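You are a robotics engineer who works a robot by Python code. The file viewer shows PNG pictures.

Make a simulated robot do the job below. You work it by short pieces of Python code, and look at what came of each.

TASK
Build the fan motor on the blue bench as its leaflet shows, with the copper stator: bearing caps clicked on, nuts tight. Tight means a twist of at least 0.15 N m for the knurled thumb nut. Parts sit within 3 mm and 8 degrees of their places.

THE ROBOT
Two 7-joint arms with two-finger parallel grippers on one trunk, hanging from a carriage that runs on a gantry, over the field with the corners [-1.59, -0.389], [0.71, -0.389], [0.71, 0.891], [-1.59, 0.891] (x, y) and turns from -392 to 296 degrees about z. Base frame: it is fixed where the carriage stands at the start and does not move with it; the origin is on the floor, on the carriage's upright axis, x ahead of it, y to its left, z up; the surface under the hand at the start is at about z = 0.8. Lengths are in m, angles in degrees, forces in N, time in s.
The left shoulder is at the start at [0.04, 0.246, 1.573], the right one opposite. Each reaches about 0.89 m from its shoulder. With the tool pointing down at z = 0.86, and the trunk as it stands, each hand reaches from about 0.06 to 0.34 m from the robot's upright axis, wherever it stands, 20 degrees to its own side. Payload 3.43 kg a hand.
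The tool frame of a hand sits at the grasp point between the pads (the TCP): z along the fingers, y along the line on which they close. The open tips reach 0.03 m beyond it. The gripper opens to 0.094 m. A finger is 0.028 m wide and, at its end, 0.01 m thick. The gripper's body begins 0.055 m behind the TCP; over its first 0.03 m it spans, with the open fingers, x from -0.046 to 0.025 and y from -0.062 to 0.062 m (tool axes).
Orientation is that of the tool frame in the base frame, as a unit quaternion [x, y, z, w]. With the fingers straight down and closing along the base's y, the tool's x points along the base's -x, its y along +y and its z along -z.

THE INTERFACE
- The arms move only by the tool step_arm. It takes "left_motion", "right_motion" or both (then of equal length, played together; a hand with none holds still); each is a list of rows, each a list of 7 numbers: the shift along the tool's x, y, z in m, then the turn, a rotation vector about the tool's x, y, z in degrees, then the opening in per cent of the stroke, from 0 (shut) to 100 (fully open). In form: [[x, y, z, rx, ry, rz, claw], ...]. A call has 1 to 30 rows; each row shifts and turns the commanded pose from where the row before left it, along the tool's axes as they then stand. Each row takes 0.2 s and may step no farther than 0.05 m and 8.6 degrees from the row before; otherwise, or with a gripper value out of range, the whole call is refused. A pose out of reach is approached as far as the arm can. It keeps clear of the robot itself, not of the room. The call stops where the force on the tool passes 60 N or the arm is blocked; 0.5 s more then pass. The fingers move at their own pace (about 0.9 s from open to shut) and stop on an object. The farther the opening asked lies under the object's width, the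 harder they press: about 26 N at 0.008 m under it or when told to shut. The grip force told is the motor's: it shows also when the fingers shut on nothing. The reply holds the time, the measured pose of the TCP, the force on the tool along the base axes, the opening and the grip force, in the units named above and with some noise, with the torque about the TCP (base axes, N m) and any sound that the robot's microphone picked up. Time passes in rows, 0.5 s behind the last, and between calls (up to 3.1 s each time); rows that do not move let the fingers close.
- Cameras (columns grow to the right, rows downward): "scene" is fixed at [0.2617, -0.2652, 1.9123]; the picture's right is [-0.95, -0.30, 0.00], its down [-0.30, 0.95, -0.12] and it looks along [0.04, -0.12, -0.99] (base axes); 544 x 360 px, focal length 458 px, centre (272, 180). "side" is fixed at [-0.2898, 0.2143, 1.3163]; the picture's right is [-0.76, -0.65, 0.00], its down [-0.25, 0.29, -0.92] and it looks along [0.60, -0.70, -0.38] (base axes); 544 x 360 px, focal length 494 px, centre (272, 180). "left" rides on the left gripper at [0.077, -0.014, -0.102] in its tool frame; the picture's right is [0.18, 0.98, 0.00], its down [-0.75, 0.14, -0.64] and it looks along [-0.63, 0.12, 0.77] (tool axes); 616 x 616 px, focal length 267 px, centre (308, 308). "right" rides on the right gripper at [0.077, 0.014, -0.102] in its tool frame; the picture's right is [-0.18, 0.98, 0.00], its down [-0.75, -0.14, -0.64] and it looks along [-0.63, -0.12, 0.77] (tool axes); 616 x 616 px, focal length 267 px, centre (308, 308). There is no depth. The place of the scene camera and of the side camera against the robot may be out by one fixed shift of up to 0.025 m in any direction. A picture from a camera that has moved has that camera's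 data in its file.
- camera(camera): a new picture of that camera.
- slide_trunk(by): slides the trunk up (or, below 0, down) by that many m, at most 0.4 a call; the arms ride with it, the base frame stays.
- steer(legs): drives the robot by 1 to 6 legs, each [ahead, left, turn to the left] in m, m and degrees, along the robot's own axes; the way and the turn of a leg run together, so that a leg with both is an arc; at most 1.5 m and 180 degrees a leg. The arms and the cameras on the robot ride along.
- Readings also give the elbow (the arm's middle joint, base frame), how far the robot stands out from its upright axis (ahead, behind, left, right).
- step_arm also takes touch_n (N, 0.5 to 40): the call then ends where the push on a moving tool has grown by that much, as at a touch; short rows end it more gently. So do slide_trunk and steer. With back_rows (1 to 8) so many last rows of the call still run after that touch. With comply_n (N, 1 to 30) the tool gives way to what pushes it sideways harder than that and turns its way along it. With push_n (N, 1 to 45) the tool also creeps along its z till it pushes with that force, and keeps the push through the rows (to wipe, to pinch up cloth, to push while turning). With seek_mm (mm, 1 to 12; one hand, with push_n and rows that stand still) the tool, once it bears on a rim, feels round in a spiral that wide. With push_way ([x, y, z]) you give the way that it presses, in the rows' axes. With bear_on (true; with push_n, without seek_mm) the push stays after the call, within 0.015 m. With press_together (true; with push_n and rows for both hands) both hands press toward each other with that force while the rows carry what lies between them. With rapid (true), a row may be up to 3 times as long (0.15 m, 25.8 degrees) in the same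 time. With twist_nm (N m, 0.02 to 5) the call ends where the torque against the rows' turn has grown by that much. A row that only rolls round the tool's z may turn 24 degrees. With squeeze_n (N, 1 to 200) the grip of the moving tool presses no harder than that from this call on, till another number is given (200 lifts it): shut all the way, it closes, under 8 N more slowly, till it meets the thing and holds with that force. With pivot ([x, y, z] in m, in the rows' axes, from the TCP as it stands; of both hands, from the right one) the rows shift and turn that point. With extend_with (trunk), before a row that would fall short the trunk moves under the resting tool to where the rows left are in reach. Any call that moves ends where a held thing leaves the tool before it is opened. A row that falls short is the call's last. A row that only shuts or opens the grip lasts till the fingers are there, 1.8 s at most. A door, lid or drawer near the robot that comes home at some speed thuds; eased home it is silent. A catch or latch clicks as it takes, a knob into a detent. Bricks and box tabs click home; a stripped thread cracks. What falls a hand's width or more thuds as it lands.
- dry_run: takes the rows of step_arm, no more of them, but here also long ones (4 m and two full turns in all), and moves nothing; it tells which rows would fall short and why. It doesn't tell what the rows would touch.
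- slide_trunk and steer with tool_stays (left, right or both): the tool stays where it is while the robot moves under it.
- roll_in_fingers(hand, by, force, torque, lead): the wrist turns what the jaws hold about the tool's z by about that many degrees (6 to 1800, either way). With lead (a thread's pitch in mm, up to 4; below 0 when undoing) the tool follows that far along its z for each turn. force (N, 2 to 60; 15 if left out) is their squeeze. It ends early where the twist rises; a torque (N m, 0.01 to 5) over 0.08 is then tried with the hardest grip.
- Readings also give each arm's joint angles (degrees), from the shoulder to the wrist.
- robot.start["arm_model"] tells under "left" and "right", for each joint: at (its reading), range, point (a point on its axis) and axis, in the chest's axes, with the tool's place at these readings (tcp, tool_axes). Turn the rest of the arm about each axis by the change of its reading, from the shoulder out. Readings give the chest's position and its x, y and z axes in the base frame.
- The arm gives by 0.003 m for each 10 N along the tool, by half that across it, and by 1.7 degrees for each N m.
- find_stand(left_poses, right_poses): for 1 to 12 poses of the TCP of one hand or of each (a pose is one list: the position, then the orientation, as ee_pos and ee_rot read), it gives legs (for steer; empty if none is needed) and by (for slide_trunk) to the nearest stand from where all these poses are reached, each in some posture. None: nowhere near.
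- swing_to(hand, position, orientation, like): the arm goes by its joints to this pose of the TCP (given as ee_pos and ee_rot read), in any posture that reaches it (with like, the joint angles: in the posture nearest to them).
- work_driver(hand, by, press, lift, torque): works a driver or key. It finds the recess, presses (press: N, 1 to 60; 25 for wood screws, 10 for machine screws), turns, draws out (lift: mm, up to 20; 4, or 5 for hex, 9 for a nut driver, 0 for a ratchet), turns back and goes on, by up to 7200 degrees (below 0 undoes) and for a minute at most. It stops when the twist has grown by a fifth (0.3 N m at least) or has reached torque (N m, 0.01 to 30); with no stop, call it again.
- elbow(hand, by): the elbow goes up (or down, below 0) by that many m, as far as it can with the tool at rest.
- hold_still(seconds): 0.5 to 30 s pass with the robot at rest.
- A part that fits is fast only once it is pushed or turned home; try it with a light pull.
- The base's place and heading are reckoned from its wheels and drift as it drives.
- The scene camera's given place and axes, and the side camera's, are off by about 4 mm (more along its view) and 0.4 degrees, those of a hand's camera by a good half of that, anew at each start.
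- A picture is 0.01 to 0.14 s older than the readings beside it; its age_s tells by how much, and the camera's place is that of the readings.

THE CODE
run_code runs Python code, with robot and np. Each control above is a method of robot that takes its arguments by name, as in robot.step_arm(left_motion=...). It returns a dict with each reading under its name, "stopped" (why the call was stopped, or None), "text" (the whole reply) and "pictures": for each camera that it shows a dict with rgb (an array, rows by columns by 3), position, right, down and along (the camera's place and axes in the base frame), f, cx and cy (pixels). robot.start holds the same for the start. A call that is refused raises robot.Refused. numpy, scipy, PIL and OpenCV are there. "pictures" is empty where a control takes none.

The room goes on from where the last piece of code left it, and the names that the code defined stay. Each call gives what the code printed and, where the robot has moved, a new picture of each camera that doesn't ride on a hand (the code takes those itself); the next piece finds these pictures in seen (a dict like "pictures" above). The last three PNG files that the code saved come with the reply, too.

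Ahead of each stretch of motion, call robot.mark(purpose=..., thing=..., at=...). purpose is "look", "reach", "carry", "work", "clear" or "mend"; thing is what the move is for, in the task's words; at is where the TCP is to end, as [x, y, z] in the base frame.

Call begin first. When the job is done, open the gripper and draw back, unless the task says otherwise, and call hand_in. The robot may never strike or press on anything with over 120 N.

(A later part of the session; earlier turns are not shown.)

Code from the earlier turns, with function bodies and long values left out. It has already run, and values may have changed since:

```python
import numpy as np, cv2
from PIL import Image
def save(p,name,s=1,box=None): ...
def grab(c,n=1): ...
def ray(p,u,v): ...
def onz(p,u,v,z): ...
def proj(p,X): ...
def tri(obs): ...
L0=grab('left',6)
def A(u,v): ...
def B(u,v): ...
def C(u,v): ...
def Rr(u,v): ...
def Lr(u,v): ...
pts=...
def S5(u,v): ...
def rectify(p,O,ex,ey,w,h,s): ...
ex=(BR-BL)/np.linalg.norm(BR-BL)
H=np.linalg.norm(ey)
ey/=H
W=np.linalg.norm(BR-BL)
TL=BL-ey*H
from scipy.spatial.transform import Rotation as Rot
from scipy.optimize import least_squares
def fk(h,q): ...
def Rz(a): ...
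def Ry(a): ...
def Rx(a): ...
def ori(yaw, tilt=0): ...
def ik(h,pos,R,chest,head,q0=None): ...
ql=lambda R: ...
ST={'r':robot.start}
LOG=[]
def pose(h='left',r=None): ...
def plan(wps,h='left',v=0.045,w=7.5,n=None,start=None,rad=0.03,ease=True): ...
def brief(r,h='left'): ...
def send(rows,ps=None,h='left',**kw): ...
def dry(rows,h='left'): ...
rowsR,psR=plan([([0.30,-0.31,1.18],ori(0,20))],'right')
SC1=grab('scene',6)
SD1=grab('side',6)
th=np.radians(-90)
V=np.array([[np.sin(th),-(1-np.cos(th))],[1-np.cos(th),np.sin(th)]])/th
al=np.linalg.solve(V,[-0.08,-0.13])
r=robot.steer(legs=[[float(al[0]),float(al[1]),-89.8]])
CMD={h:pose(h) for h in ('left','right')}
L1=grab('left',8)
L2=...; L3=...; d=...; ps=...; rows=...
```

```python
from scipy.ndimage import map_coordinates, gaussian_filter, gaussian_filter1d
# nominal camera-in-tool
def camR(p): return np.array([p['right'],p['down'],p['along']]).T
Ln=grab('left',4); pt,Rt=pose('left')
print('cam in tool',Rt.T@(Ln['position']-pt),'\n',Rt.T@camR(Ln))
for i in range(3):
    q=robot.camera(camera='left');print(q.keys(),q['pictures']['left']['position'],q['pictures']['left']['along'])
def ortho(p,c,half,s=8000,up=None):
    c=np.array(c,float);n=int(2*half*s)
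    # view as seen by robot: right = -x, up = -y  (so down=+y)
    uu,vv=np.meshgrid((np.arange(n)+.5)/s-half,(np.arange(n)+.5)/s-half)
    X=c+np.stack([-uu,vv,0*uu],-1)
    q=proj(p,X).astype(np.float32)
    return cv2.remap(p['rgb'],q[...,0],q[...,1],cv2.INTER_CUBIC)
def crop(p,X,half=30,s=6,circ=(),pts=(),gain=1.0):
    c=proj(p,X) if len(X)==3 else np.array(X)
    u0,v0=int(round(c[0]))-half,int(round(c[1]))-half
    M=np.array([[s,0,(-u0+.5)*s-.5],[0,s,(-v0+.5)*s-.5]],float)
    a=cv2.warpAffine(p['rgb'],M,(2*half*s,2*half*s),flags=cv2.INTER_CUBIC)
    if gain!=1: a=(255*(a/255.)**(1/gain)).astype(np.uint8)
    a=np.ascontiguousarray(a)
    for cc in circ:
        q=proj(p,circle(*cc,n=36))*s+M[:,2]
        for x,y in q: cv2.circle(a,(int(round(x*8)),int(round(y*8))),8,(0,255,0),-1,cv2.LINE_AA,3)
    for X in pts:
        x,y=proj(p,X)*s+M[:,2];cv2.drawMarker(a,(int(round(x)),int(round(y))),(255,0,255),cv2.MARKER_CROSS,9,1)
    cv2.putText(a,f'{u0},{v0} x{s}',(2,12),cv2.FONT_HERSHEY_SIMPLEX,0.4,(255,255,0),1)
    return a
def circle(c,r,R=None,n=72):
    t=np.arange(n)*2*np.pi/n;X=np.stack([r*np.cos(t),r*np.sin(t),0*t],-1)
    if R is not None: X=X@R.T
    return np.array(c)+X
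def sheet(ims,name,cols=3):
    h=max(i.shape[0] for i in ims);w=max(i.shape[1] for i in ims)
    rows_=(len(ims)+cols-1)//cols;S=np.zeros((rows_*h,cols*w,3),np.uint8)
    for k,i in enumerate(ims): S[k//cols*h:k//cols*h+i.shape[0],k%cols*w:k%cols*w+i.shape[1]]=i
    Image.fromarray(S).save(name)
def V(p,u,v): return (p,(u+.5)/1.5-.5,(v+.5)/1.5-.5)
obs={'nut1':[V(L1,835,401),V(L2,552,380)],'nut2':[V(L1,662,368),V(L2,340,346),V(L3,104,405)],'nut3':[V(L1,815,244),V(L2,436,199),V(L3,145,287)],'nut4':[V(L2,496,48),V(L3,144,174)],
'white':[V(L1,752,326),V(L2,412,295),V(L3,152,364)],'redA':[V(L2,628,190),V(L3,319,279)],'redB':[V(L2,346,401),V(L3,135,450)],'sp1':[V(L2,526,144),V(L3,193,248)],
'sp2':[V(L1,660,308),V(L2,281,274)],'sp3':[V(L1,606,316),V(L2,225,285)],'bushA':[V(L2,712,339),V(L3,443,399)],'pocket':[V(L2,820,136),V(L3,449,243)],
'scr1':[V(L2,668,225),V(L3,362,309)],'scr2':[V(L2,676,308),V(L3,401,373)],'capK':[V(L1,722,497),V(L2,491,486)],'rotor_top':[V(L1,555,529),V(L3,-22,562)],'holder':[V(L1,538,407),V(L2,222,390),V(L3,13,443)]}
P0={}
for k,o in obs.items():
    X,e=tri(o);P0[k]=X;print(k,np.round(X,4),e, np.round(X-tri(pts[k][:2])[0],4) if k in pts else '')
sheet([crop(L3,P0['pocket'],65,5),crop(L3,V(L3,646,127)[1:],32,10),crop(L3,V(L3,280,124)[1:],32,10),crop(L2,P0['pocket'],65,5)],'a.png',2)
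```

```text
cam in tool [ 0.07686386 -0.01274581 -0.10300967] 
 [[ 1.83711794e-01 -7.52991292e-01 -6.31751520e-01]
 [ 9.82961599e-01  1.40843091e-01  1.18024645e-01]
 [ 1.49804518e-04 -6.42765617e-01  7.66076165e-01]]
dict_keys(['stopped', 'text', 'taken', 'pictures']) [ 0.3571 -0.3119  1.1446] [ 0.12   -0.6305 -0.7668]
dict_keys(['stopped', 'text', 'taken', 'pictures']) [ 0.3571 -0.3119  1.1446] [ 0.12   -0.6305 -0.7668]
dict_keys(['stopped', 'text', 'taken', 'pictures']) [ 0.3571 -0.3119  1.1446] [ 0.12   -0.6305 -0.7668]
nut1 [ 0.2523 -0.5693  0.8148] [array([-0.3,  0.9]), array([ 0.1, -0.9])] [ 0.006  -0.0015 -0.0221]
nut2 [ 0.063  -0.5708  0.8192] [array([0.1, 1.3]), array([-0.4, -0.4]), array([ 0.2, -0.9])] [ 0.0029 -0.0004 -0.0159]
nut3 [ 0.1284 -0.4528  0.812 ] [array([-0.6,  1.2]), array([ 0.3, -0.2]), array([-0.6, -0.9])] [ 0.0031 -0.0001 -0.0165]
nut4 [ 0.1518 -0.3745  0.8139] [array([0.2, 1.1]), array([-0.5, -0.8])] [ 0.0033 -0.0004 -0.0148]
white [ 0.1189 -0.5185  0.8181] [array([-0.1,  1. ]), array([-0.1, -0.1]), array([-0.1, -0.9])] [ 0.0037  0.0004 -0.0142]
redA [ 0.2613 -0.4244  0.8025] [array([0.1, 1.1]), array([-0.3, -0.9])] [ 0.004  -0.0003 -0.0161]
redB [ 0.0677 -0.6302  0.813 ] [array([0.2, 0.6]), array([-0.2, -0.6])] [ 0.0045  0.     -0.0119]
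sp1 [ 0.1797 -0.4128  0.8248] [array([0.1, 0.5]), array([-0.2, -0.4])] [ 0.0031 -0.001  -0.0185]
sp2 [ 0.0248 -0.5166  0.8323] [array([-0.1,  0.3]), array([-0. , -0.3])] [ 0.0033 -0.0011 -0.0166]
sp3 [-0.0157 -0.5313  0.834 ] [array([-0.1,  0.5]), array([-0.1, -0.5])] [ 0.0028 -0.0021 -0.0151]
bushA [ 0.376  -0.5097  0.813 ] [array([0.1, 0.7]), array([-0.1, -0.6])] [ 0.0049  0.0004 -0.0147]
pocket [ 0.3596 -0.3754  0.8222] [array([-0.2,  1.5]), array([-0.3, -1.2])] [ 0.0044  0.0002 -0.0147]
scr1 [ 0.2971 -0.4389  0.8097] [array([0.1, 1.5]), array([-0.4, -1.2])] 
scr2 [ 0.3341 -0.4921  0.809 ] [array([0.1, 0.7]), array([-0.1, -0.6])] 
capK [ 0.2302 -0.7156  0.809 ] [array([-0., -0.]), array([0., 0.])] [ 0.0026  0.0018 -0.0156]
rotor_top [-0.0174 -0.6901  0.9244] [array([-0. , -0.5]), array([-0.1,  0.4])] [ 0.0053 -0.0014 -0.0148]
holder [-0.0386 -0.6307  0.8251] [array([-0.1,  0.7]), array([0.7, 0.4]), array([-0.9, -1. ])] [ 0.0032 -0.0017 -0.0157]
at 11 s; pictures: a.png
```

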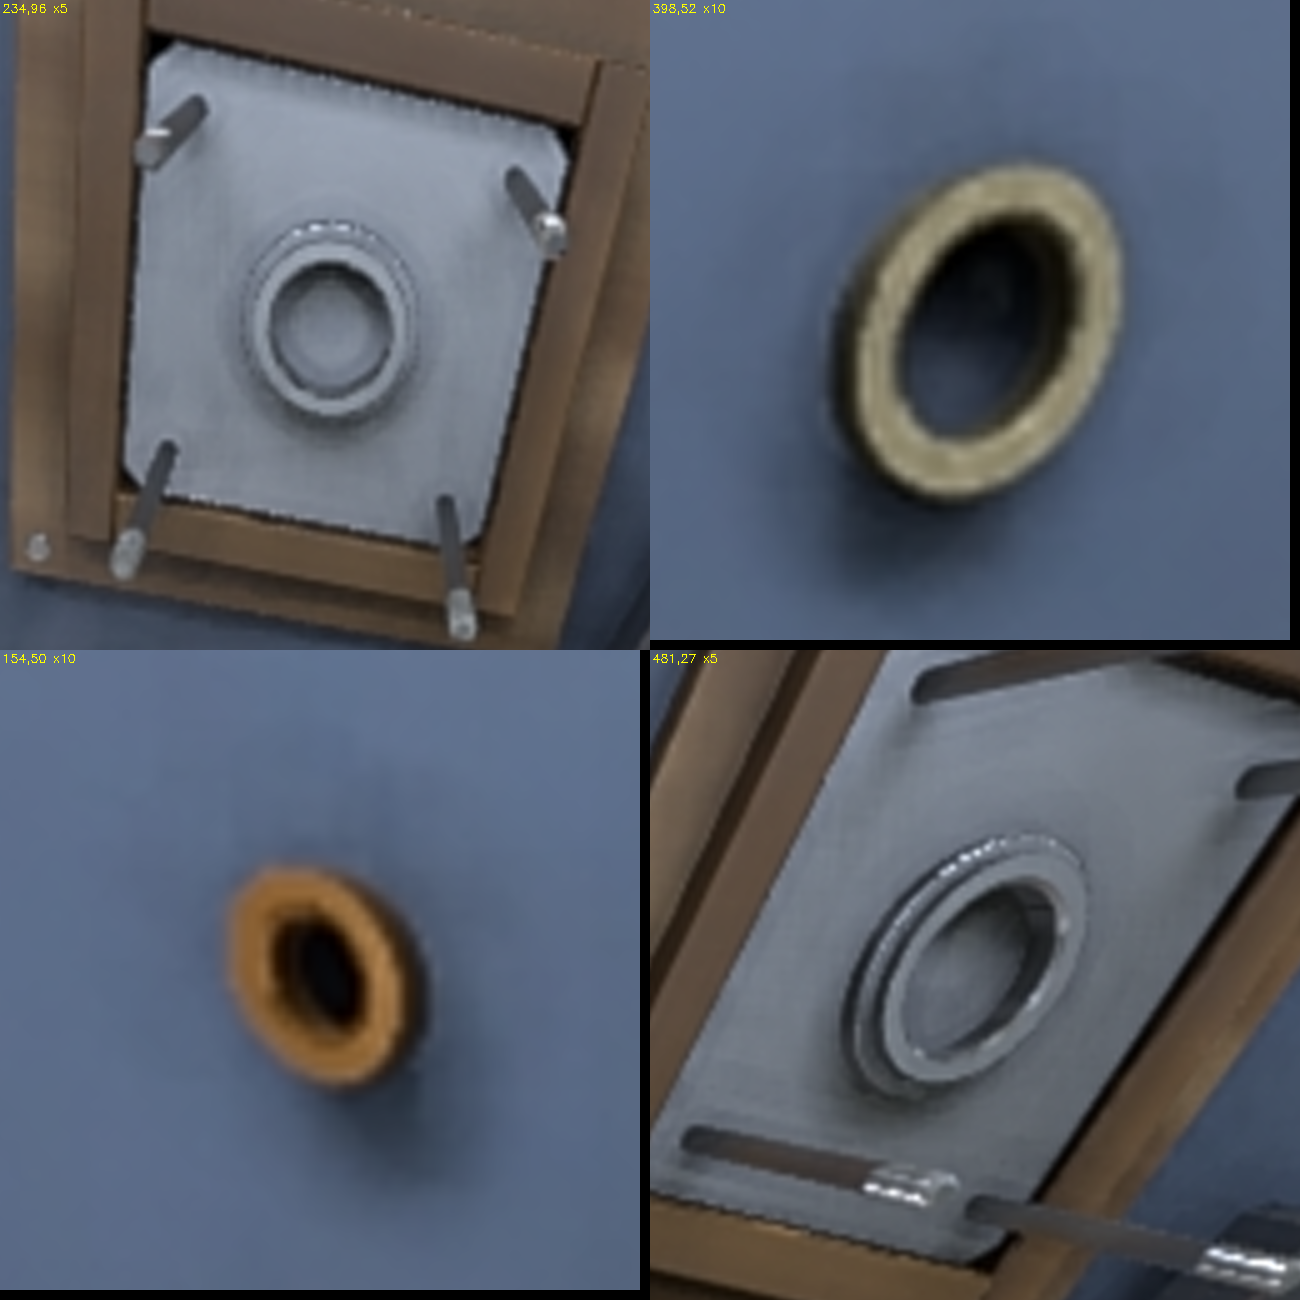

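```python
Rc0=Rt.T@camR(Ln)
def show_cam(p,ee,cmd=None):
    Rt_=camR(p)@Rc0.T
    t=p['position']-Rt_@np.array([0.077,-0.014,-0.102])
    print(np.round(t,4),'minus ee',np.round((t-ee)*1e3,1),'' if cmd is None else np.round((t-cmd)*1e3,1))
show_cam(L0,[0.3848,-0.0725,1.0568]);show_cam(L1,[-0.1409,-0.5146,1.0565]);show_cam(L2,[0.1498,-0.4893,1.0423],[0.15,-0.49,1.04]);show_cam(L3,[0.3701,-0.3886,1.0415],[0.37,-0.39,1.04])
print(LOG[-1]);print(LOG[-2])
for t in LOG[-2:]:
    import re
    g=lambda k:np.array(eval(re.search(k+r': (.*)',t).group(1)))
    a,b,_=fk('left',g('left_joint angles'));print(g('chest position')+g('chest axes').T@a,g('left_ee_pos'))
```

```text
[ 0.3855 -0.0748  1.0562] minus ee [ 0.7 -2.3 -0.6] 
[-0.1383 -0.5158  1.0573] minus ee [ 2.6 -1.2  0.8] 
[ 0.1526 -0.4892  1.0416] minus ee [ 2.8  0.1 -0.7] [2.6 0.8 1.6]
[ 0.3714 -0.3887  1.0425] minus ee [ 1.3 -0.1  1. ] [1.4 1.3 2.5]
time: 10.5
left_ee_pos: [0.3701, -0.3886, 1.0415]
left_ee_rot: [0.707, 0.708, 0.001, 0.0]
left_wrist_force: [0.4, 0.1, -0.2]
left_ft_torque: [0.0, 0.02, 0.03]
left_opening: 0.0939
left_grasp_force: 0.0
left_joint angles: [-9.2, -12.2, 46.6, 108.9, -23.4, -94.1, -25.6]
left_elbow: [0.1201, -0.134, 1.2405]
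right_ee_pos: [-0.381, -0.4349, 1.1792]
right_ee_rot: [0.688, 0.704, -0.12, 0.126]
right_wrist_force: [0.8, 0.3, 1.0]
right_ft_torque: [-0.01, 0.0, 0.03]
right_opening: 0.0937
right_grasp_force: 0.0
right_joint angles: [2.2, 76.0, -32.4, 139.1, -62.3, -46.0, 129.0]
right_elbow: [-0.6438, -0.21, 1.4789]
left joints allow a turn about the tool's z of: [180.0, -260.0]
trunk travel left (down, up): [-0.726, 0.055]
robot x, y, heading: [-0.0781, -0.1272, -88.9]
stands out: [0.323, 0.094, 0.502, 0.648]
chest position: [-0.0763, -0.1288, 1.573]
chest axes: [[0.0216, -0.9998, 0.0], [0.9998, 0.0216, 0.0], [0.0, 0.0, 1.0]]
time: 8.6
left_ee_pos: [0.1498, -0.4893, 1.0423]
left_ee_rot: [0.707, 0.708, 0.001, 0.0]
left_wrist_force: [-0.3, 0.2, -0.3]
left_ft_torque: [0.0, 0.01, -0.01]
left_opening: 0.0939
left_grasp_force: 0.0
left_joint angles: [-11.1, -1.1, -0.1, 105.4, -15.5, -94.7, 14.2]
left_elbow: [0.1634, -0.1305, 1.2373]
right_ee_pos: [-0.381, -0.435, 1.1793]
right_ee_rot: [0.688, 0.704, -0.12, 0.126]
right_wrist_force: [-1.3, -0.6, -0.6]
right_ft_torque: [0.0, 0.01, 0.02]
right_opening: 0.0937
right_grasp_force: 0.1
right_joint angles: [2.2, 76.0, -32.4, 139.1, -62.3, -46.0, 129.0]
right_elbow: [-0.6438, -0.21, 1.4789]
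left joints allow a turn about the tool's z of: [150.0, -220.0]
trunk travel left (down, up): [-0.726, 0.055]
robot x, y, heading: [-0.0781, -0.1272, -88.9]
stands out: [0.413, 0.094, 0.305, 0.648]
chest position: [-0.0764, -0.1288, 1.573]
chest axes: [[0.0216, -0.9998, 0.0001], [0.9998, 0.0216, 0.0], [0.0, 0.0001, 1.0]]
[ 0.1512199  -0.48846212  1.04074081] [ 0.1498 -0.4893  1.0423]
[ 0.3690032  -0.38890431  1.04074588] [ 0.3701 -0.3886  1.0415]
at 11 s; pictures: none, as the robot has not moved
```

```python
VIEWS=[]
def look(n=6,tag=''):
    p=grab('left',n);p['ee']=pose('left');p['cmd']=CMD['left'];p['open']=ST['r']['left_opening'];p['tag']=tag;VIEWS.append(p);return p
def eeof(t):
    g=lambda k:np.array(eval(re.search(k+r': (.*)',t).group(1)))
    return g('left_ee_pos'),Rot.from_quat(g('left_ee_rot')).as_matrix()
L1['ee']=(np.array([-0.1409,-0.5146,1.0565]),Rot.from_quat([0.699,0.715,-0.001,0.0]).as_matrix());L2['ee']=eeof(LOG[-2]);L3['ee']=eeof(LOG[-1])
for p,t in ((L1,'L1'),(L2,'L2'),(L3,'L3')): p['tag']=t;p['open']=0.0939;VIEWS.append(p)
def go(wps,check=True,**kw):
    pk={k:kw.pop(k) for k in ('v','w','n','rad','ease') if k in kw}
    rows,ps=plan(wps,**pk)
    if check:
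        d=robot.dry_run(left_motion=rows[:30])
        if 'every row is in reach' not in d['text']: print('DRY:',d['text']);raise RuntimeError('not in reach')
    return send(rows,ps,**kw)
fA=onz(*V(L3,646,127),0.8135);print(fA)
go([([fA[0],fA[1]-0.003,1.03],ori(-90),48)])
L4=look(tag='L4')
r=robot.slide_trunk(by=-0.11);ST['r']=r;CMD['left']=(CMD['left'][0]-[0,0,0.11],CMD['left'][1]);brief(r)
L5=look(tag='L5');save(L4,'l4.png',1.5);save(L5,'l5.png',1.5)
```

```text
[ 0.47213015 -0.29022425  0.8135    ]
t 12.1 pos [ 0.4746 -0.2962  1.0334] err mm [ 2.5 -3.   3.4] deg [-0.08 -0.08  0.08] F [0.3, 0.2, 0.0] T [0.0, 0.05, 0.08] open 0.0456 grip 0.1 q [-1.3, -9.9, 72.9, 103.1, -27.4, -93.5, -47.0] stopped: None
   > left joints allow a turn about the tool's z of: [160.0, -290.0]
t 14.0 pos [ 0.4733 -0.2954  0.9247] err mm [ 1.2 -2.2  4.7] deg [ 0.   -0.16  0.08] F [-0.2, -0.1, -1.1] T [0.02, 0.0, 0.02] open 0.0456 grip 0.1 q [-0.9, -9.6, 74.0, 102.7, -32.0, -93.5, -43.5] stopped: None
at 14 s; pictures: scene, side, l4.png, l5.png
```

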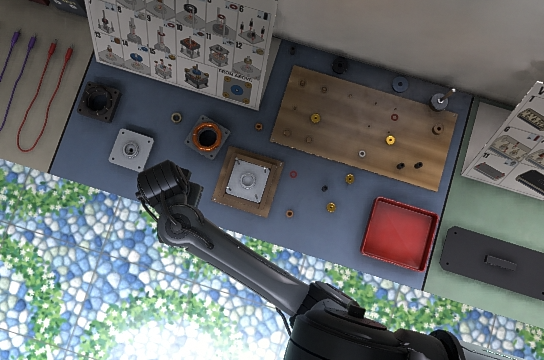

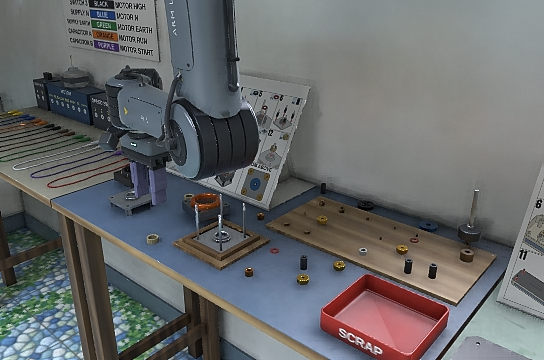

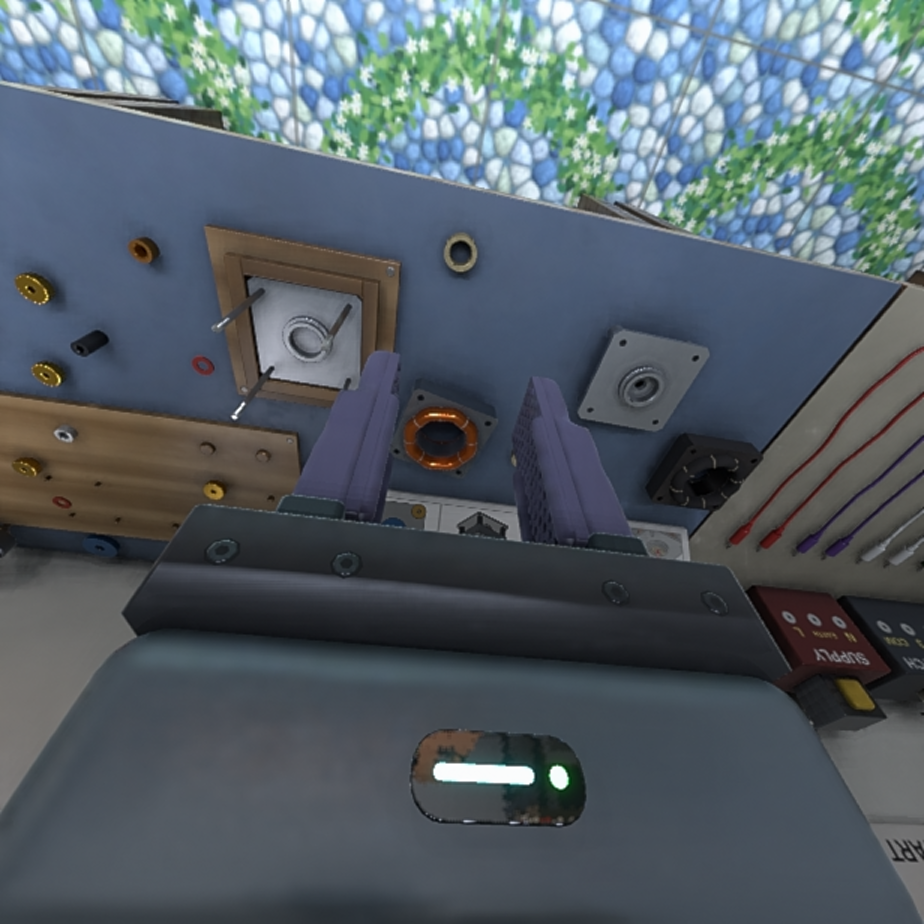

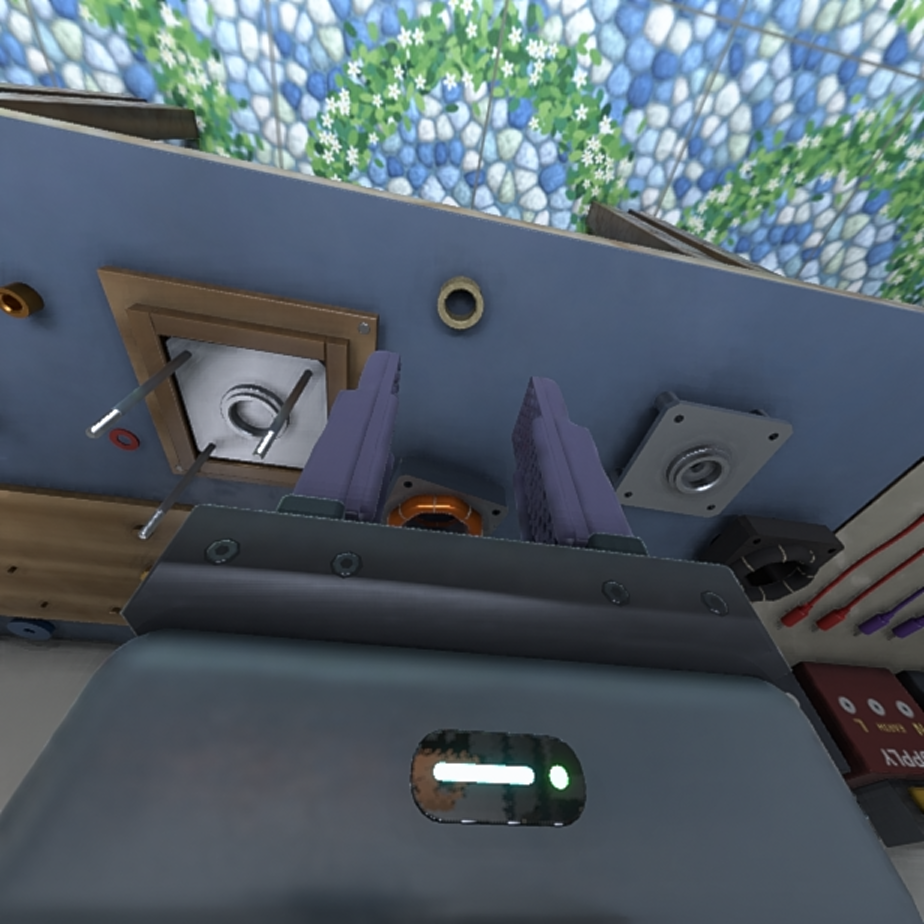

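```python
def chan(p,mode):
    a=p['rgb'].astype(np.float32)
    if mode=='lum': return a.mean(2)
    if mode=='rb': return a[...,0]-a[...,2]
    if mode=='rg': return a[...,0]-a[...,1]
    if mode=='r': return a[...,0]
    if mode=='b': return a[...,2]
    if mode=='br': return a[...,2]-a[...,0]
def edges(p,c,r,sign,mode='lum',w=2.5,R=None,n=72,arc=None,img=None):
    """image edge points near projected circle; sign=+1: gets brighter outward, -1 darker outward, 0 either"""
    I=chan(p,mode) if img is None else img
    X=circle(c,r,R,n);q=proj(p,X)
    tg=np.roll(q,-1,0)-np.roll(q,1,0);nr=np.stack([tg[:,1],-tg[:,0]],1);nr/=np.linalg.norm(nr,axis=1)[:,None]
    nr*=np.sign(np.sum(nr*(q-q.mean(0)),1))[:,None]
    s=np.arange(-w-.5,w+.51,0.1);S=q[:,None]+nr[:,None]*s[None,:,None]
    prof=map_coordinates(I,[S[...,1],S[...,0]],order=3,mode='nearest')
    g=gaussian_filter1d(prof,4,axis=1,order=1)*10
    g=np.abs(g) if sign==0 else g*sign
    gi=g[:,5:-5];k=np.argmax(gi,1);st=gi[np.arange(n),k]
    ok=(k>0)&(k<gi.shape[1]-1)&(q.min(1)>2)&(q.max(1)<613)
    if arc is not None:
        t=np.arange(n)*360/n;m=np.zeros(n,bool)
        for a0,a1 in arc: m|=((t-a0)%360)<=((a1-a0)%360)
        ok&=m
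    if ok.sum()>3: ok&=st>0.3*np.percentile(st[ok],70)
    return (q+nr*s[5:-5][k][:,None])[ok],st[ok]
def backp(p,uv,c,nrm=np.array([0,0,1.])):
    d=p['along']+np.outer((uv[:,0]-p['cx'])/p['f'],p['right'])+np.outer((uv[:,1]-p['cy'])/p['f'],p['down'])
    return p['position']+d*(((np.array(c)-p['position'])@nrm)/(d@nrm))[:,None]
def fitc(p,c,specs,ws=(3.5,2,1.3),fixr=False,R=None):
    """specs: list of (r,sign,mode[,arc]) concentric at height c[2]. returns centre, radii, rms(mm), n"""
    c=np.array(c,float);rs=np.array([s[0] for s in specs],float);Rm=np.eye(3) if R is None else R
    ims={s[2]:chan(p,s[2]) for s in specs}
    for w in ws:
        E=[(backp(p,edges(p,c,rs[i],s[1],s[2],w,R=R,arc=s[3] if len(s)>3 else None,img=ims[s[2]])[0],c,Rm[:,2])-c)@Rm for i,s in enumerate(specs)]
        def f(x): return np.concatenate([np.linalg.norm(e[:,:2]*1e3-x[:2],axis=1)-(rs[i]*1e3 if fixr else x[2+i]) for i,e in enumerate(E)]+[0.01*(x[2:]-rs*1e3)])
        s_=least_squares(f,np.r_[0,0,rs*1e3],loss='cauchy',f_scale=0.3)
        c=c+Rm@np.r_[s_.x[:2]/1e3,0]
        if not fixr: rs=s_.x[2:]/1e3
    return c,rs,float(np.sqrt(np.median(s_.fun**2))),len(s_.fun)
F={'feltA':(fA,[(0.0115,-1,'r'),(0.008,1,'r')]),'pocket':(P0['pocket'],[(0.0122,1,'lum')]),'redA':(P0['redA'],[(0.008,-1,'rb'),(0.0043,1,'rb')]),
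'redB':(P0['redB'],[(0.008,-1,'rg'),(0.0043,1,'rg')]),'bushB':(onz(*V(L3,280,124),0.8135),[(0.0075,-1,'r'),(0.0043,1,'r')]),'bushA':(P0['bushA'],[(0.0075,-1,'r'),(0.0043,1,'r')]),
'nut1':(P0['nut1']+[0,0,0.004],[(0.0105,-1,'rb'),(0.0028,1,'r')]),'nut2':(P0['nut2'],[(0.0105,-1,'rb'),(0.0028,1,'r')]),'nut3':(P0['nut3'],[(0.0105,-1,'r'),(0.0028,1,'r')]),'nut4':(P0['nut4'],[(0.0105,-1,'r'),(0.0028,1,'r')]),
'white':(P0['white'],[(0.007,-1,'b'),(0.0043,1,'b')]),'feltB':(onz(*V(L3,654,396),0.8135),[(0.0115,-1,'r'),(0.008,1,'r')])}
vis={'L1':['nut1','nut2','nut3','white'],'L2':['pocket','redA','redB','bushA','nut1','nut3','nut4','white'],'L3':['feltA','feltB','pocket','redA','redB','bushA','bushB','nut2','nut3','nut4','white'],'L4':['feltA','pocket','redA','redB','bushB','nut1','nut2','nut3','nut4','white'],'L5':['feltA','redA','pocket']}
OBS=[];ims=[]
for p in VIEWS:
    for k in vis[p['tag']]:
        c,rs,rms,n=fitc(p,*F[k]);OBS.append((p['tag'],k,proj(p,c)))
        print(p['tag'],k,np.round(c,4),np.round(rs*2e3,1),round(rms,2),n)
        ims.append(crop(p,c,22,4,[(c,r_) for r_ in rs]))
sheet(ims,'a.png',8)
```

```text
L1 nut1 [ 0.2521 -0.5688  0.8188] [21.3  4.9] 0.24 146
L1 nut2 [ 0.0642 -0.5704  0.8192] [20.7  5.1] 0.26 146
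L1 nut3 [ 0.1293 -0.4519  0.812 ] [22.   4.9] 0.1 116
L1 white [ 0.1175 -0.518   0.8181] [15.   8.6] 0.16 146
L2 pocket [ 0.3589 -0.3749  0.8222] [25.2] 0.15 73
L2 redA [ 0.2608 -0.4241  0.8025] [17.9  8.8] 0.06 146
L2 redB [ 0.0673 -0.6295  0.813 ] [17.4  8.2] 0.13 146
L2 bushA [ 0.3739 -0.509   0.813 ] [15.4  7.8] 0.26 146
L2 nut1 [ 0.2506 -0.5695  0.8188] [22.   4.9] 0.16 146
L2 nut3 [ 0.1283 -0.4531  0.812 ] [21.5  4.8] 0.12 133
L2 nut4 [ 0.1518 -0.3743  0.8139] [20.9  5.5] 0.1 143
L2 white [ 0.1185 -0.519   0.8181] [15.1  9. ] 0.21 146
L3 feltA [ 0.473  -0.2903  0.8135] [24.1 16.8] 0.16 146
L3 feltB [ 0.5729 -0.4712  0.8135] [24.  16.7] 0.17 146
L3 pocket [ 0.3606 -0.3765  0.8222] [26.8] 0.09 73
L3 redA [ 0.2612 -0.4256  0.8025] [17.9  8.6] 0.1 146
L3 redB [ 0.0678 -0.6314  0.813 ] [18.2  7.7] 0.23 146
L3 bushA [ 0.3763 -0.5108  0.813 ] [15.8  9.2] 0.12 146
L3 bushB [ 0.2431 -0.3317  0.8135] [15.6  8.6] 0.16 146
L3 nut2 [ 0.0609 -0.5745  0.8192] [21.6  4.4] 0.24 146
L3 nut3 [ 0.1276 -0.4548  0.812 ] [21.9  4.5] 0.15 124
L3 nut4 [ 0.1524 -0.3751  0.8139] [21.6  5.1] 0.08 113
L3 white [ 0.1191 -0.5202  0.8181] [15.   8.1] 0.22 146
L4 feltA [ 0.4713 -0.2894  0.8135] [24.2 16.5] 0.19 146
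L4 pocket [ 0.359  -0.376   0.8222] [26.9] 0.15 67
L4 redA [ 0.2595 -0.4257  0.8025] [18.5  8.1] 0.15 146
L4 redB [ 0.0672 -0.6317  0.813 ] [17.8  7. ] 0.26 146
L4 bushB [ 0.2422 -0.3312  0.8135] [14.6  8.2] 0.14 125
L4 nut1 [ 0.2469 -0.5735  0.8188] [20.8  5.5] 0.19 146
L4 nut2 [ 0.0611 -0.5734  0.8192] [21.7 10. ] 0.42 115
L4 nut3 [ 0.1283 -0.4534  0.812 ] [16.9 10.7] 0.3 93
L4 nut4 [ 0.1511 -0.3755  0.8139] [22.   4.5] 0.17 125
L4 white [ 0.1179 -0.5204  0.8181] [15.3  8.1] 0.22 144
L5 feltA [ 0.4737 -0.2887  0.8135] [24.1 16.7] 0.18 142
L5 redA [ 0.2612 -0.4252  0.8025] [18.5  8.3] 0.12 146
L5 pocket [ 0.3602 -0.3759  0.8222] [26.5] 0.16 53
at 14 s; pictures: a.png
```

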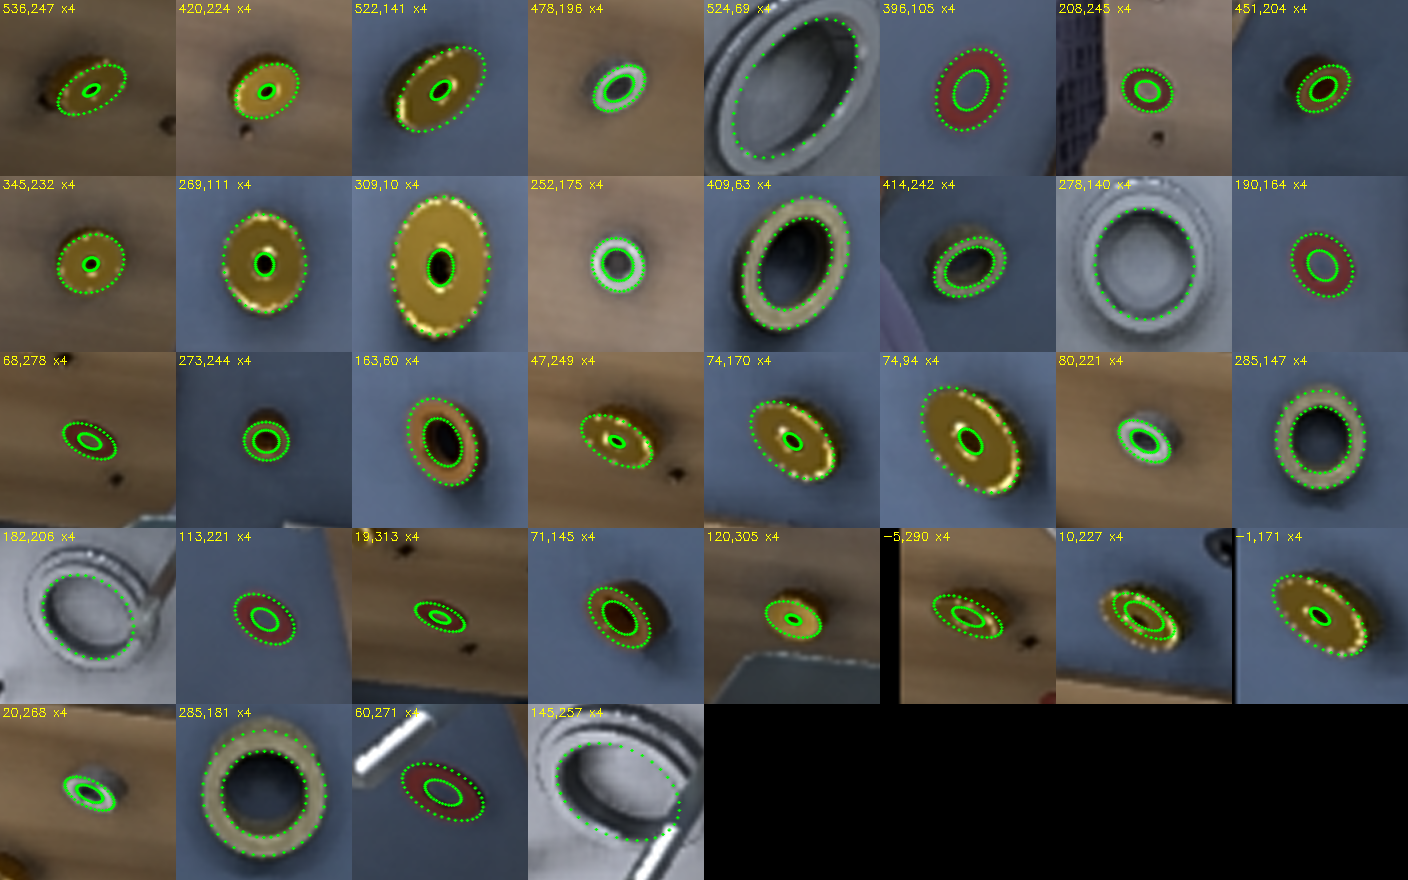

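```python
save(L5,'a.png',7,(50,165,270,370))
save(L4,'b.png',8,(125,135,280,290))
save(SD1,'c.png',9,(135,185,280,285))
```

```text
at 14 s; pictures: a.png, b.png, c.png
```

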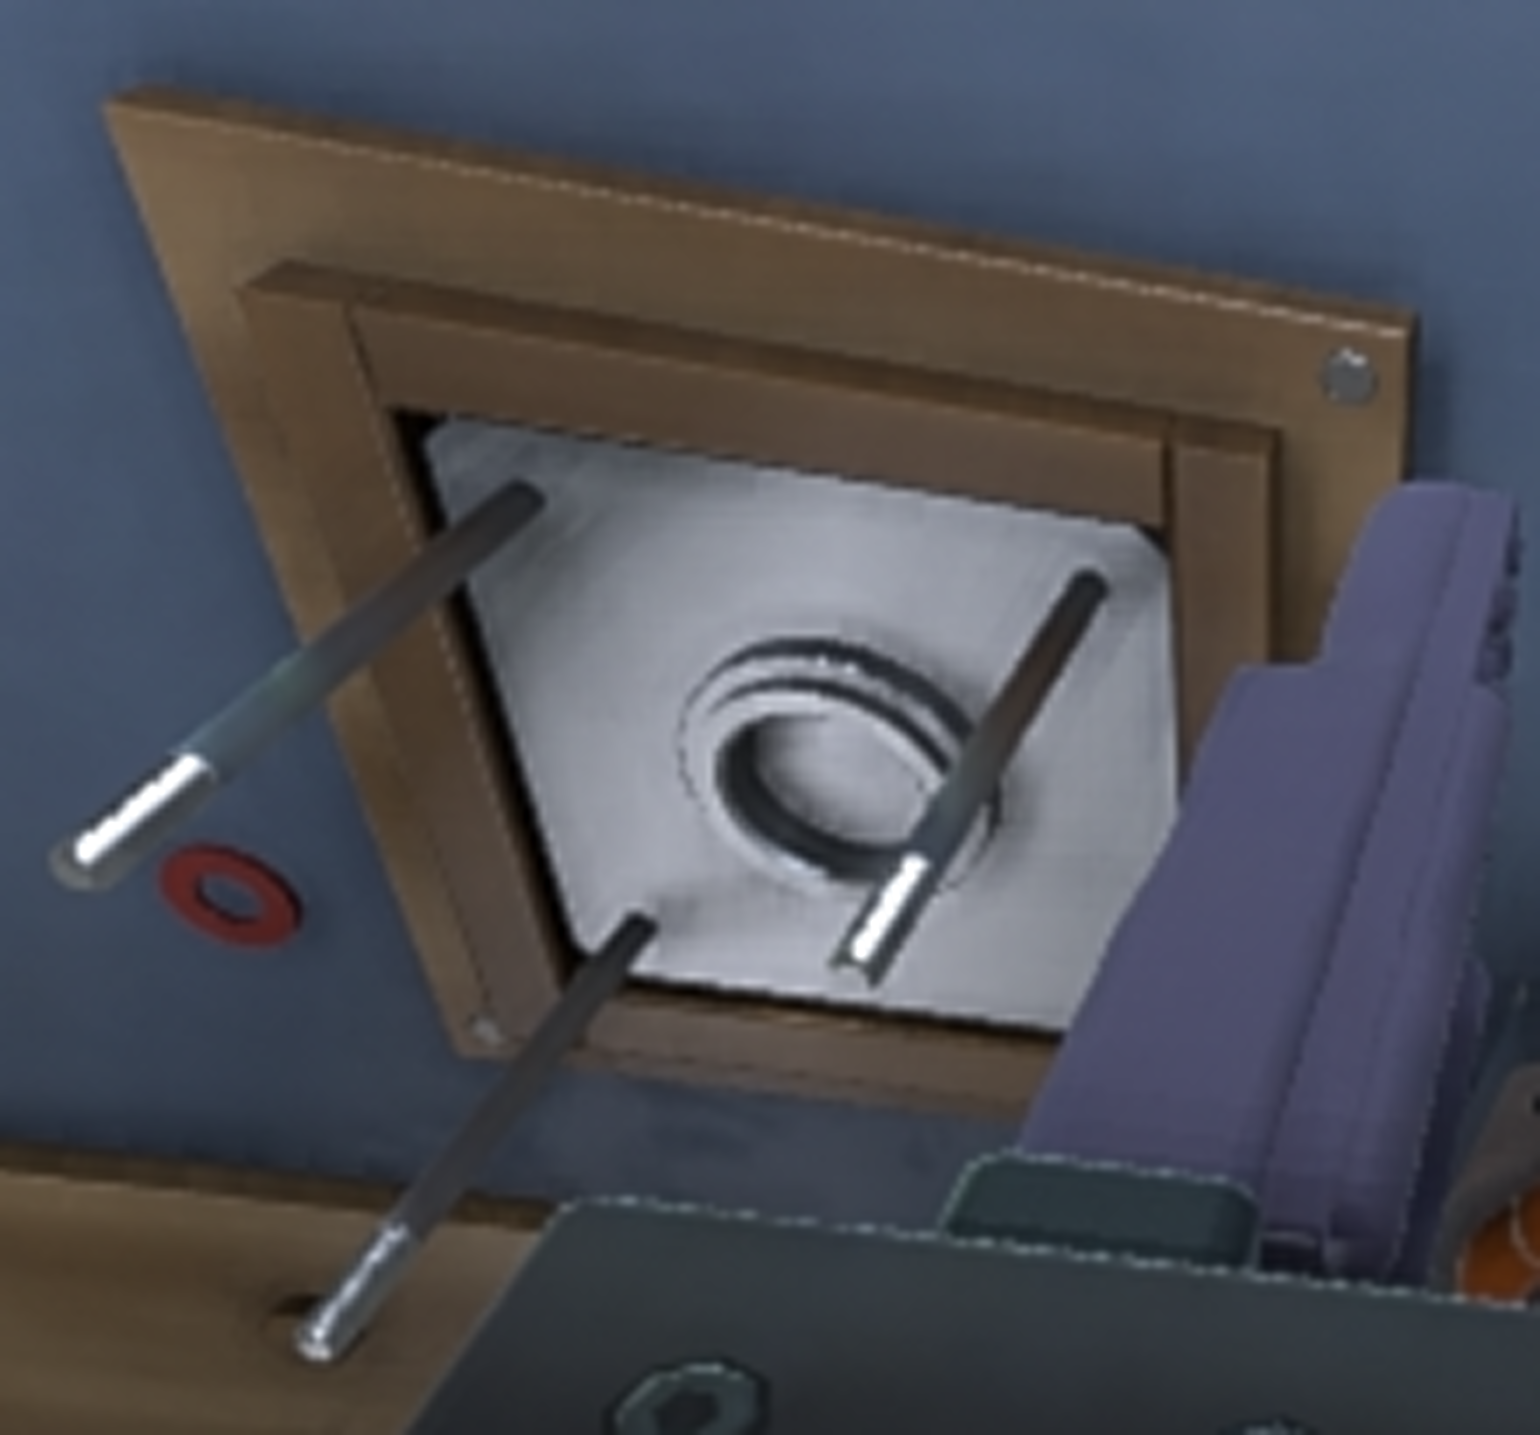

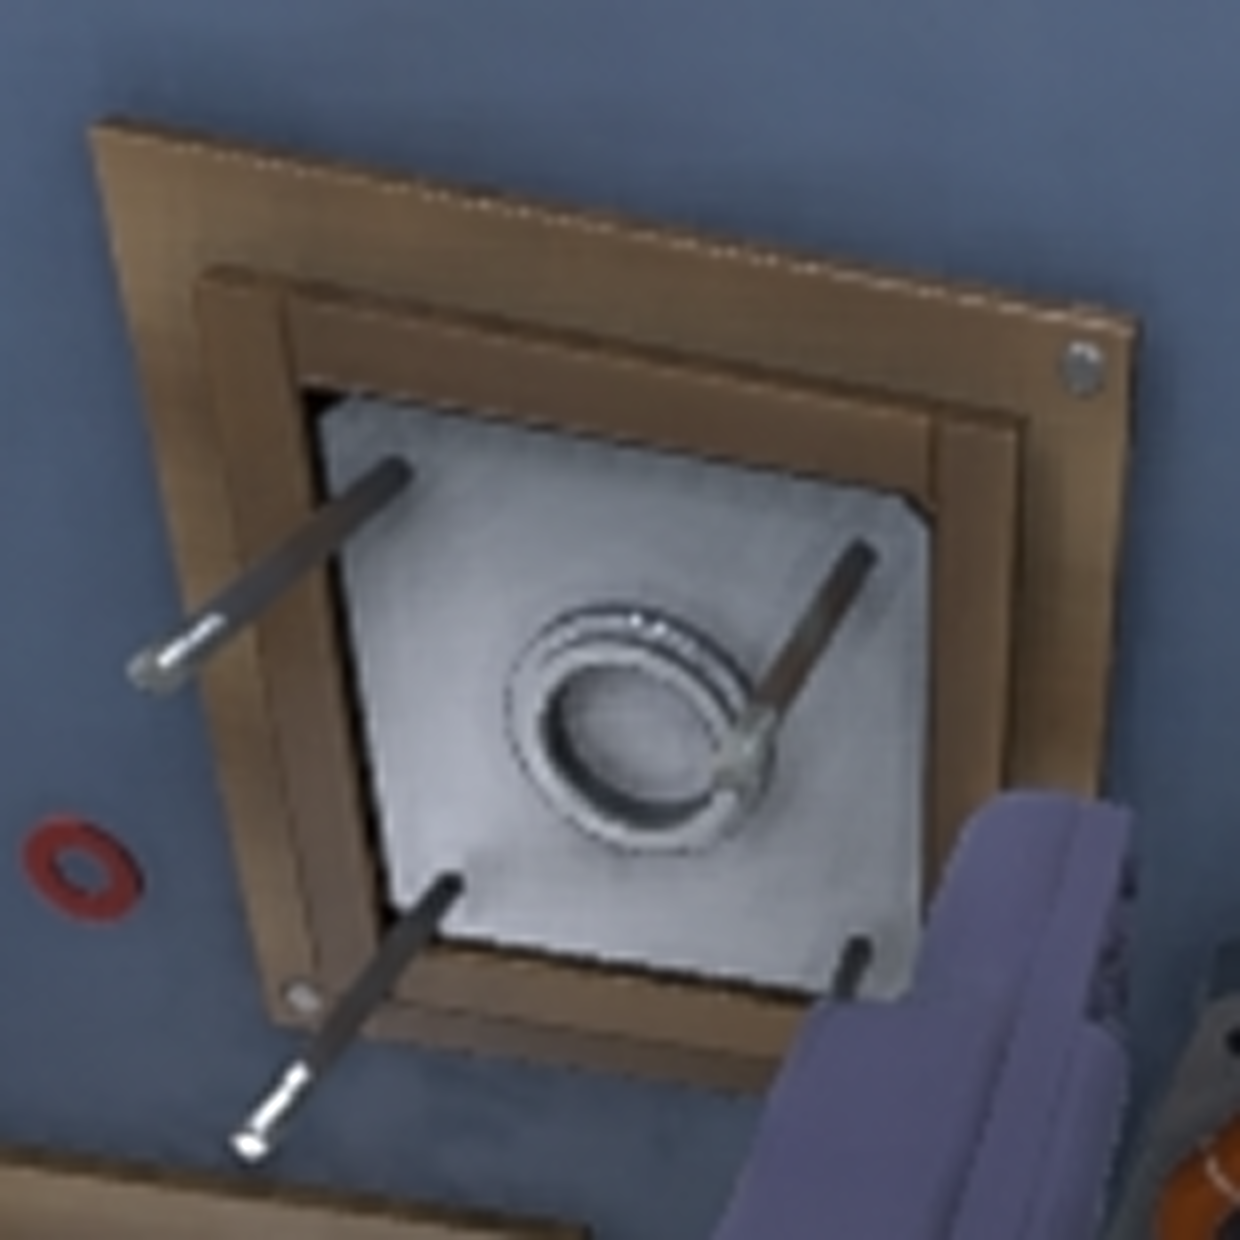

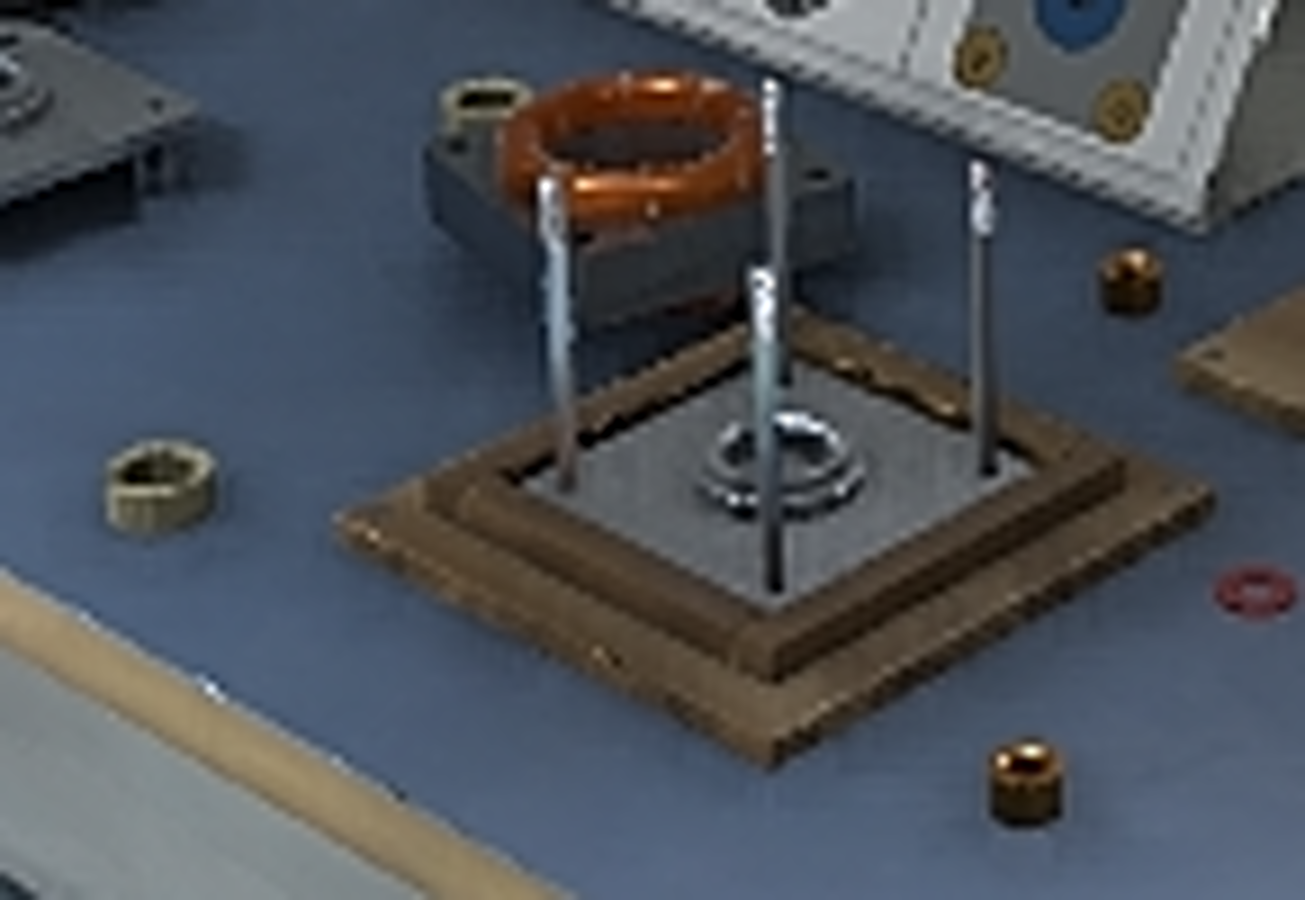

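```python
def cp(o,s,u,v): return np.array([o[0]+(u+.5)/s-.5,o[1]+(v+.5)/s-.5])
man={'L5':((50,165),7,{'bMP':(524,499),'tMP':(83,862),'bPP':(1090,588),'tPP':(860,958),'bMM':(641,928),'tMM':(319,1341),'sPP':(1349,378),'cMP':(104,104),'cPP':(1408,332),'iMP':(387,405)}),
'L4':((125,135),8,{'bMP':(397,472),'tMP':(153,671),'bPP':(862,553),'bMM':(451,884),'tMM':(249,1140),'bPM':(860,951),'sPP':(1081,367),'sMM':(303,997),'cMP':(90,130),'cPP':(1133,327),'iMP':(300,386)}),
'L3':((234,96),5,{'bMP':(197,105),'tMP':(150,152),'bPP':(516,178),'tPP':(551,238),'bMM':(169,449),'tMM':(125,563),'bPM':(445,503),'tPM':(461,627),'sMM':(38,548),'iMP':(148,28)}),
'L2':((481,27),5,{'bMP':(275,38),'bMM':(45,490),'tMM':(294,536),'bPM':(330,560)})}
OB=[o for o in OBS if (o[0],o[1]) not in (('L4','nut2'),('L4','nut3')) and o[1]!='feltB']
for t,(o,s,dd) in man.items():
    for k,(u,v) in dd.items(): OB.append((t,k,cp(o,s,u,v)))
for t,k,u,v in [('L3','sPP',560,152),('L3','cMP',358,93),('L3','cPP',571,143),('L2','sMM',668,225),('L2','scr2',676,308),('L3','scr2',401,373),('L4','scr2',290,440),
 ('L3','h1',811,243),('L4','h1',623,343),('L5','h1',679,418),('L3','h2',888,263),('L4','h2',695,358),('L5','h2',773,436),('L3','h3',750,331),('L4','h3',590,410),('L5','h3',628,494),('L3','h4',819,347),('L4','h4',654,421),('L5','h4',711,507)]:
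    OB.append((t,k,cp((0,0),1.5,u,v)))
OB=[o for o in OB if o[1]!='tPM']
VT={p['tag']:p for p in VIEWS};tags=list(VT);names=sorted({o[1] for o in OB})
tc0=np.array([0.077,-0.014,-0.102])
def mk(p,pos,R):
    q=dict(p);q['position']=pos;q['right'],q['down'],q['along']=R.T;return q
X0={k:tri([(VT[t],*uv) for t,kk,uv in OB if kk==k])[0] for k in names}
def BA(src,sp,sr):
    def unpack(x):
        dr=Rot.from_rotvec(x[:3]*np.pi/180).as_matrix();cams={}
        for i,t in enumerate(tags):
            p=VT[t];y=x[3+6*i:9+6*i]
            if src=='cam': pos,R=p['position'],camR(p)
            else: pos,R=p['ee'][0]+p['ee'][1]@tc0,p['ee'][1]@Rc0
            cams[t]=mk(p,pos+y[:3]/1e3,Rot.from_rotvec(y[3:]*np.pi/180).as_matrix()@R@dr)
        Xs={k:X0[k]+x[3+6*len(tags)+3*j:][:3]/1e3 for j,k in enumerate(names)}
        return cams,Xs
    def f(x):
        cams,Xs=unpack(x)
        r=[(proj(cams[t],Xs[k])-uv)/0.35 for t,k,uv in OB]
        y=x[3:3+6*len(tags)].reshape(-1,6)
        return np.r_[np.concatenate(r),(y[:,:3]/sp).ravel(),(y[:,3:]/sr).ravel(),x[:3]/0.3]
    s=least_squares(f,np.zeros(3+6*len(tags)+3*len(names)),loss='soft_l1')
    print(src,sp,sr,'cost',round(s.cost,1),'dr',np.round(s.x[:3],2));print(np.round(s.x[3:3+6*len(tags)].reshape(-1,6),2))
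    return unpack(s.x)
for src in ('cam','ee'):
    BA(src,0.01,0.001); cams,Xs=BA(src,1.0,0.1)
for k in names: print(k,np.round(Xs[k],4))
```

```text
cam 0.01 0.001 cost 113.5 dr [0.26 0.19 0.27]
[[-0.   -0.   -0.   -0.    0.   -0.  ]
 [ 0.   -0.    0.   -0.   -0.   -0.  ]
 [-0.01  0.01 -0.    0.    0.   -0.  ]
 [ 0.01 -0.    0.   -0.   -0.    0.  ]
 [-0.   -0.    0.   -0.    0.   -0.  ]]
cam 1.0 0.1 cost 19.8 dr [0.07 0.06 0.21]
[[-0.01 -0.17 -0.09 -0.01  0.01  0.02]
 [ 0.25  0.04  0.38  0.02 -0.   -0.  ]
 [-0.42  0.44 -0.4   0.04  0.03  0.04]
 [ 1.22  0.14  0.52  0.01 -0.04 -0.06]
 [-0.79 -0.44 -0.39 -0.04 -0.01 -0.01]]
ee 0.01 0.001 cost 76.4 dr [ 0.46 -0.33  0.16]
[[-0. -0.  0. -0. -0. -0.]
 [ 0.  0.  0.  0. -0.  0.]
 [-0.  0.  0.  0.  0.  0.]
 [-0. -0.  0. -0.  0. -0.]
 [ 0.  0. -0.  0. -0.  0.]]
ee 1.0 0.1 cost 19.7 dr [ 0.07 -0.09  0.3 ]
[[-0.09 -0.4   0.16 -0.03 -0.01 -0.  ]
 [ 0.66  0.43 -0.16  0.06 -0.01  0.03]
 [-0.5   0.09  0.17  0.01  0.03  0.01]
 [-0.22  0.21  0.62 -0.02  0.03 -0.04]
 [ 0.2  -0.34 -0.96 -0.01 -0.06 -0.02]]
bMM [ 0.3261 -0.4082  0.8141]
bMP [ 0.3262 -0.3422  0.814 ]
bPM [ 0.392  -0.4083  0.815 ]
bPP [ 0.3923 -0.342   0.8145]
bushA [ 0.374  -0.5107  0.8105]
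bushB [ 0.2407 -0.3305  0.8097]
cMP [ 0.2896 -0.306   0.8082]
cPP [ 0.4284 -0.306   0.8065]
feltA [ 0.4723 -0.2898  0.8109]
h1 [ 0.6147 -0.3288  0.8222]
h2 [ 0.6792 -0.33    0.8235]
h3 [ 0.6129 -0.3951  0.8217]
h4 [ 0.6782 -0.3964  0.8224]
iMP [ 0.3159 -0.331   0.8175]
nut1 [ 0.2477 -0.5691  0.8201]
nut2 [ 0.0607 -0.5701  0.82  ]
nut3 [ 0.1266 -0.4523  0.8121]
nut4 [ 0.1506 -0.3734  0.8123]
pocket [ 0.3588 -0.3754  0.8214]
redA [ 0.2596 -0.4241  0.8016]
redB [ 0.0636 -0.6308  0.8095]
sMM [ 0.2957 -0.4382  0.8084]
sPP [ 0.4222 -0.3118  0.8093]
scr2 [ 0.3322 -0.4919  0.8081]
tMM [ 0.3262 -0.4077  0.8898]
tMP [ 0.326  -0.3422  0.8889]
tPP [ 0.3918 -0.3424  0.8878]
white [ 0.1162 -0.5188  0.8159]
at 14 s; pictures: none, as the robot has not moved
```

```python
CAL={'dr':np.array([0.10,-0.02,0.25]),'tc':tc0.copy()}
def Rc(): return Rc0@Rot.from_rotvec(np.radians(CAL['dr'])).as_matrix()
def toolcam(p): return mk(p,CAL['tc'],Rc())
def toolpose(p):
    Ra=camR(p)@Rc0.T;ta=p['position']-Ra@tc0
    tb,Rb=p['ee']
    return (ta+tb)/2,Rot.from_matrix([Ra,Rb]).mean().as_matrix()
def wc(p,tp=None):
    t,R=tp or toolpose(p);return mk(p,t+R@CAL['tc'],R@Rc())
def tips(o): return [np.array([x,s*(o/2+d),0.03]) for x in (0.014,-0.014) for s in (1,-1) for d in (0,0.01)]
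ims=[]
for p in (L3,L5):
    for s in (-1,1):
        ims.append(crop(toolcam(p),[0.005,s*(p['open']/2+0.004),0.024],36,9,pts=tips(p['open']),gain=1.5))
sheet(ims,'a.png',2)
```

```text
at 14 s; pictures: a.png
```

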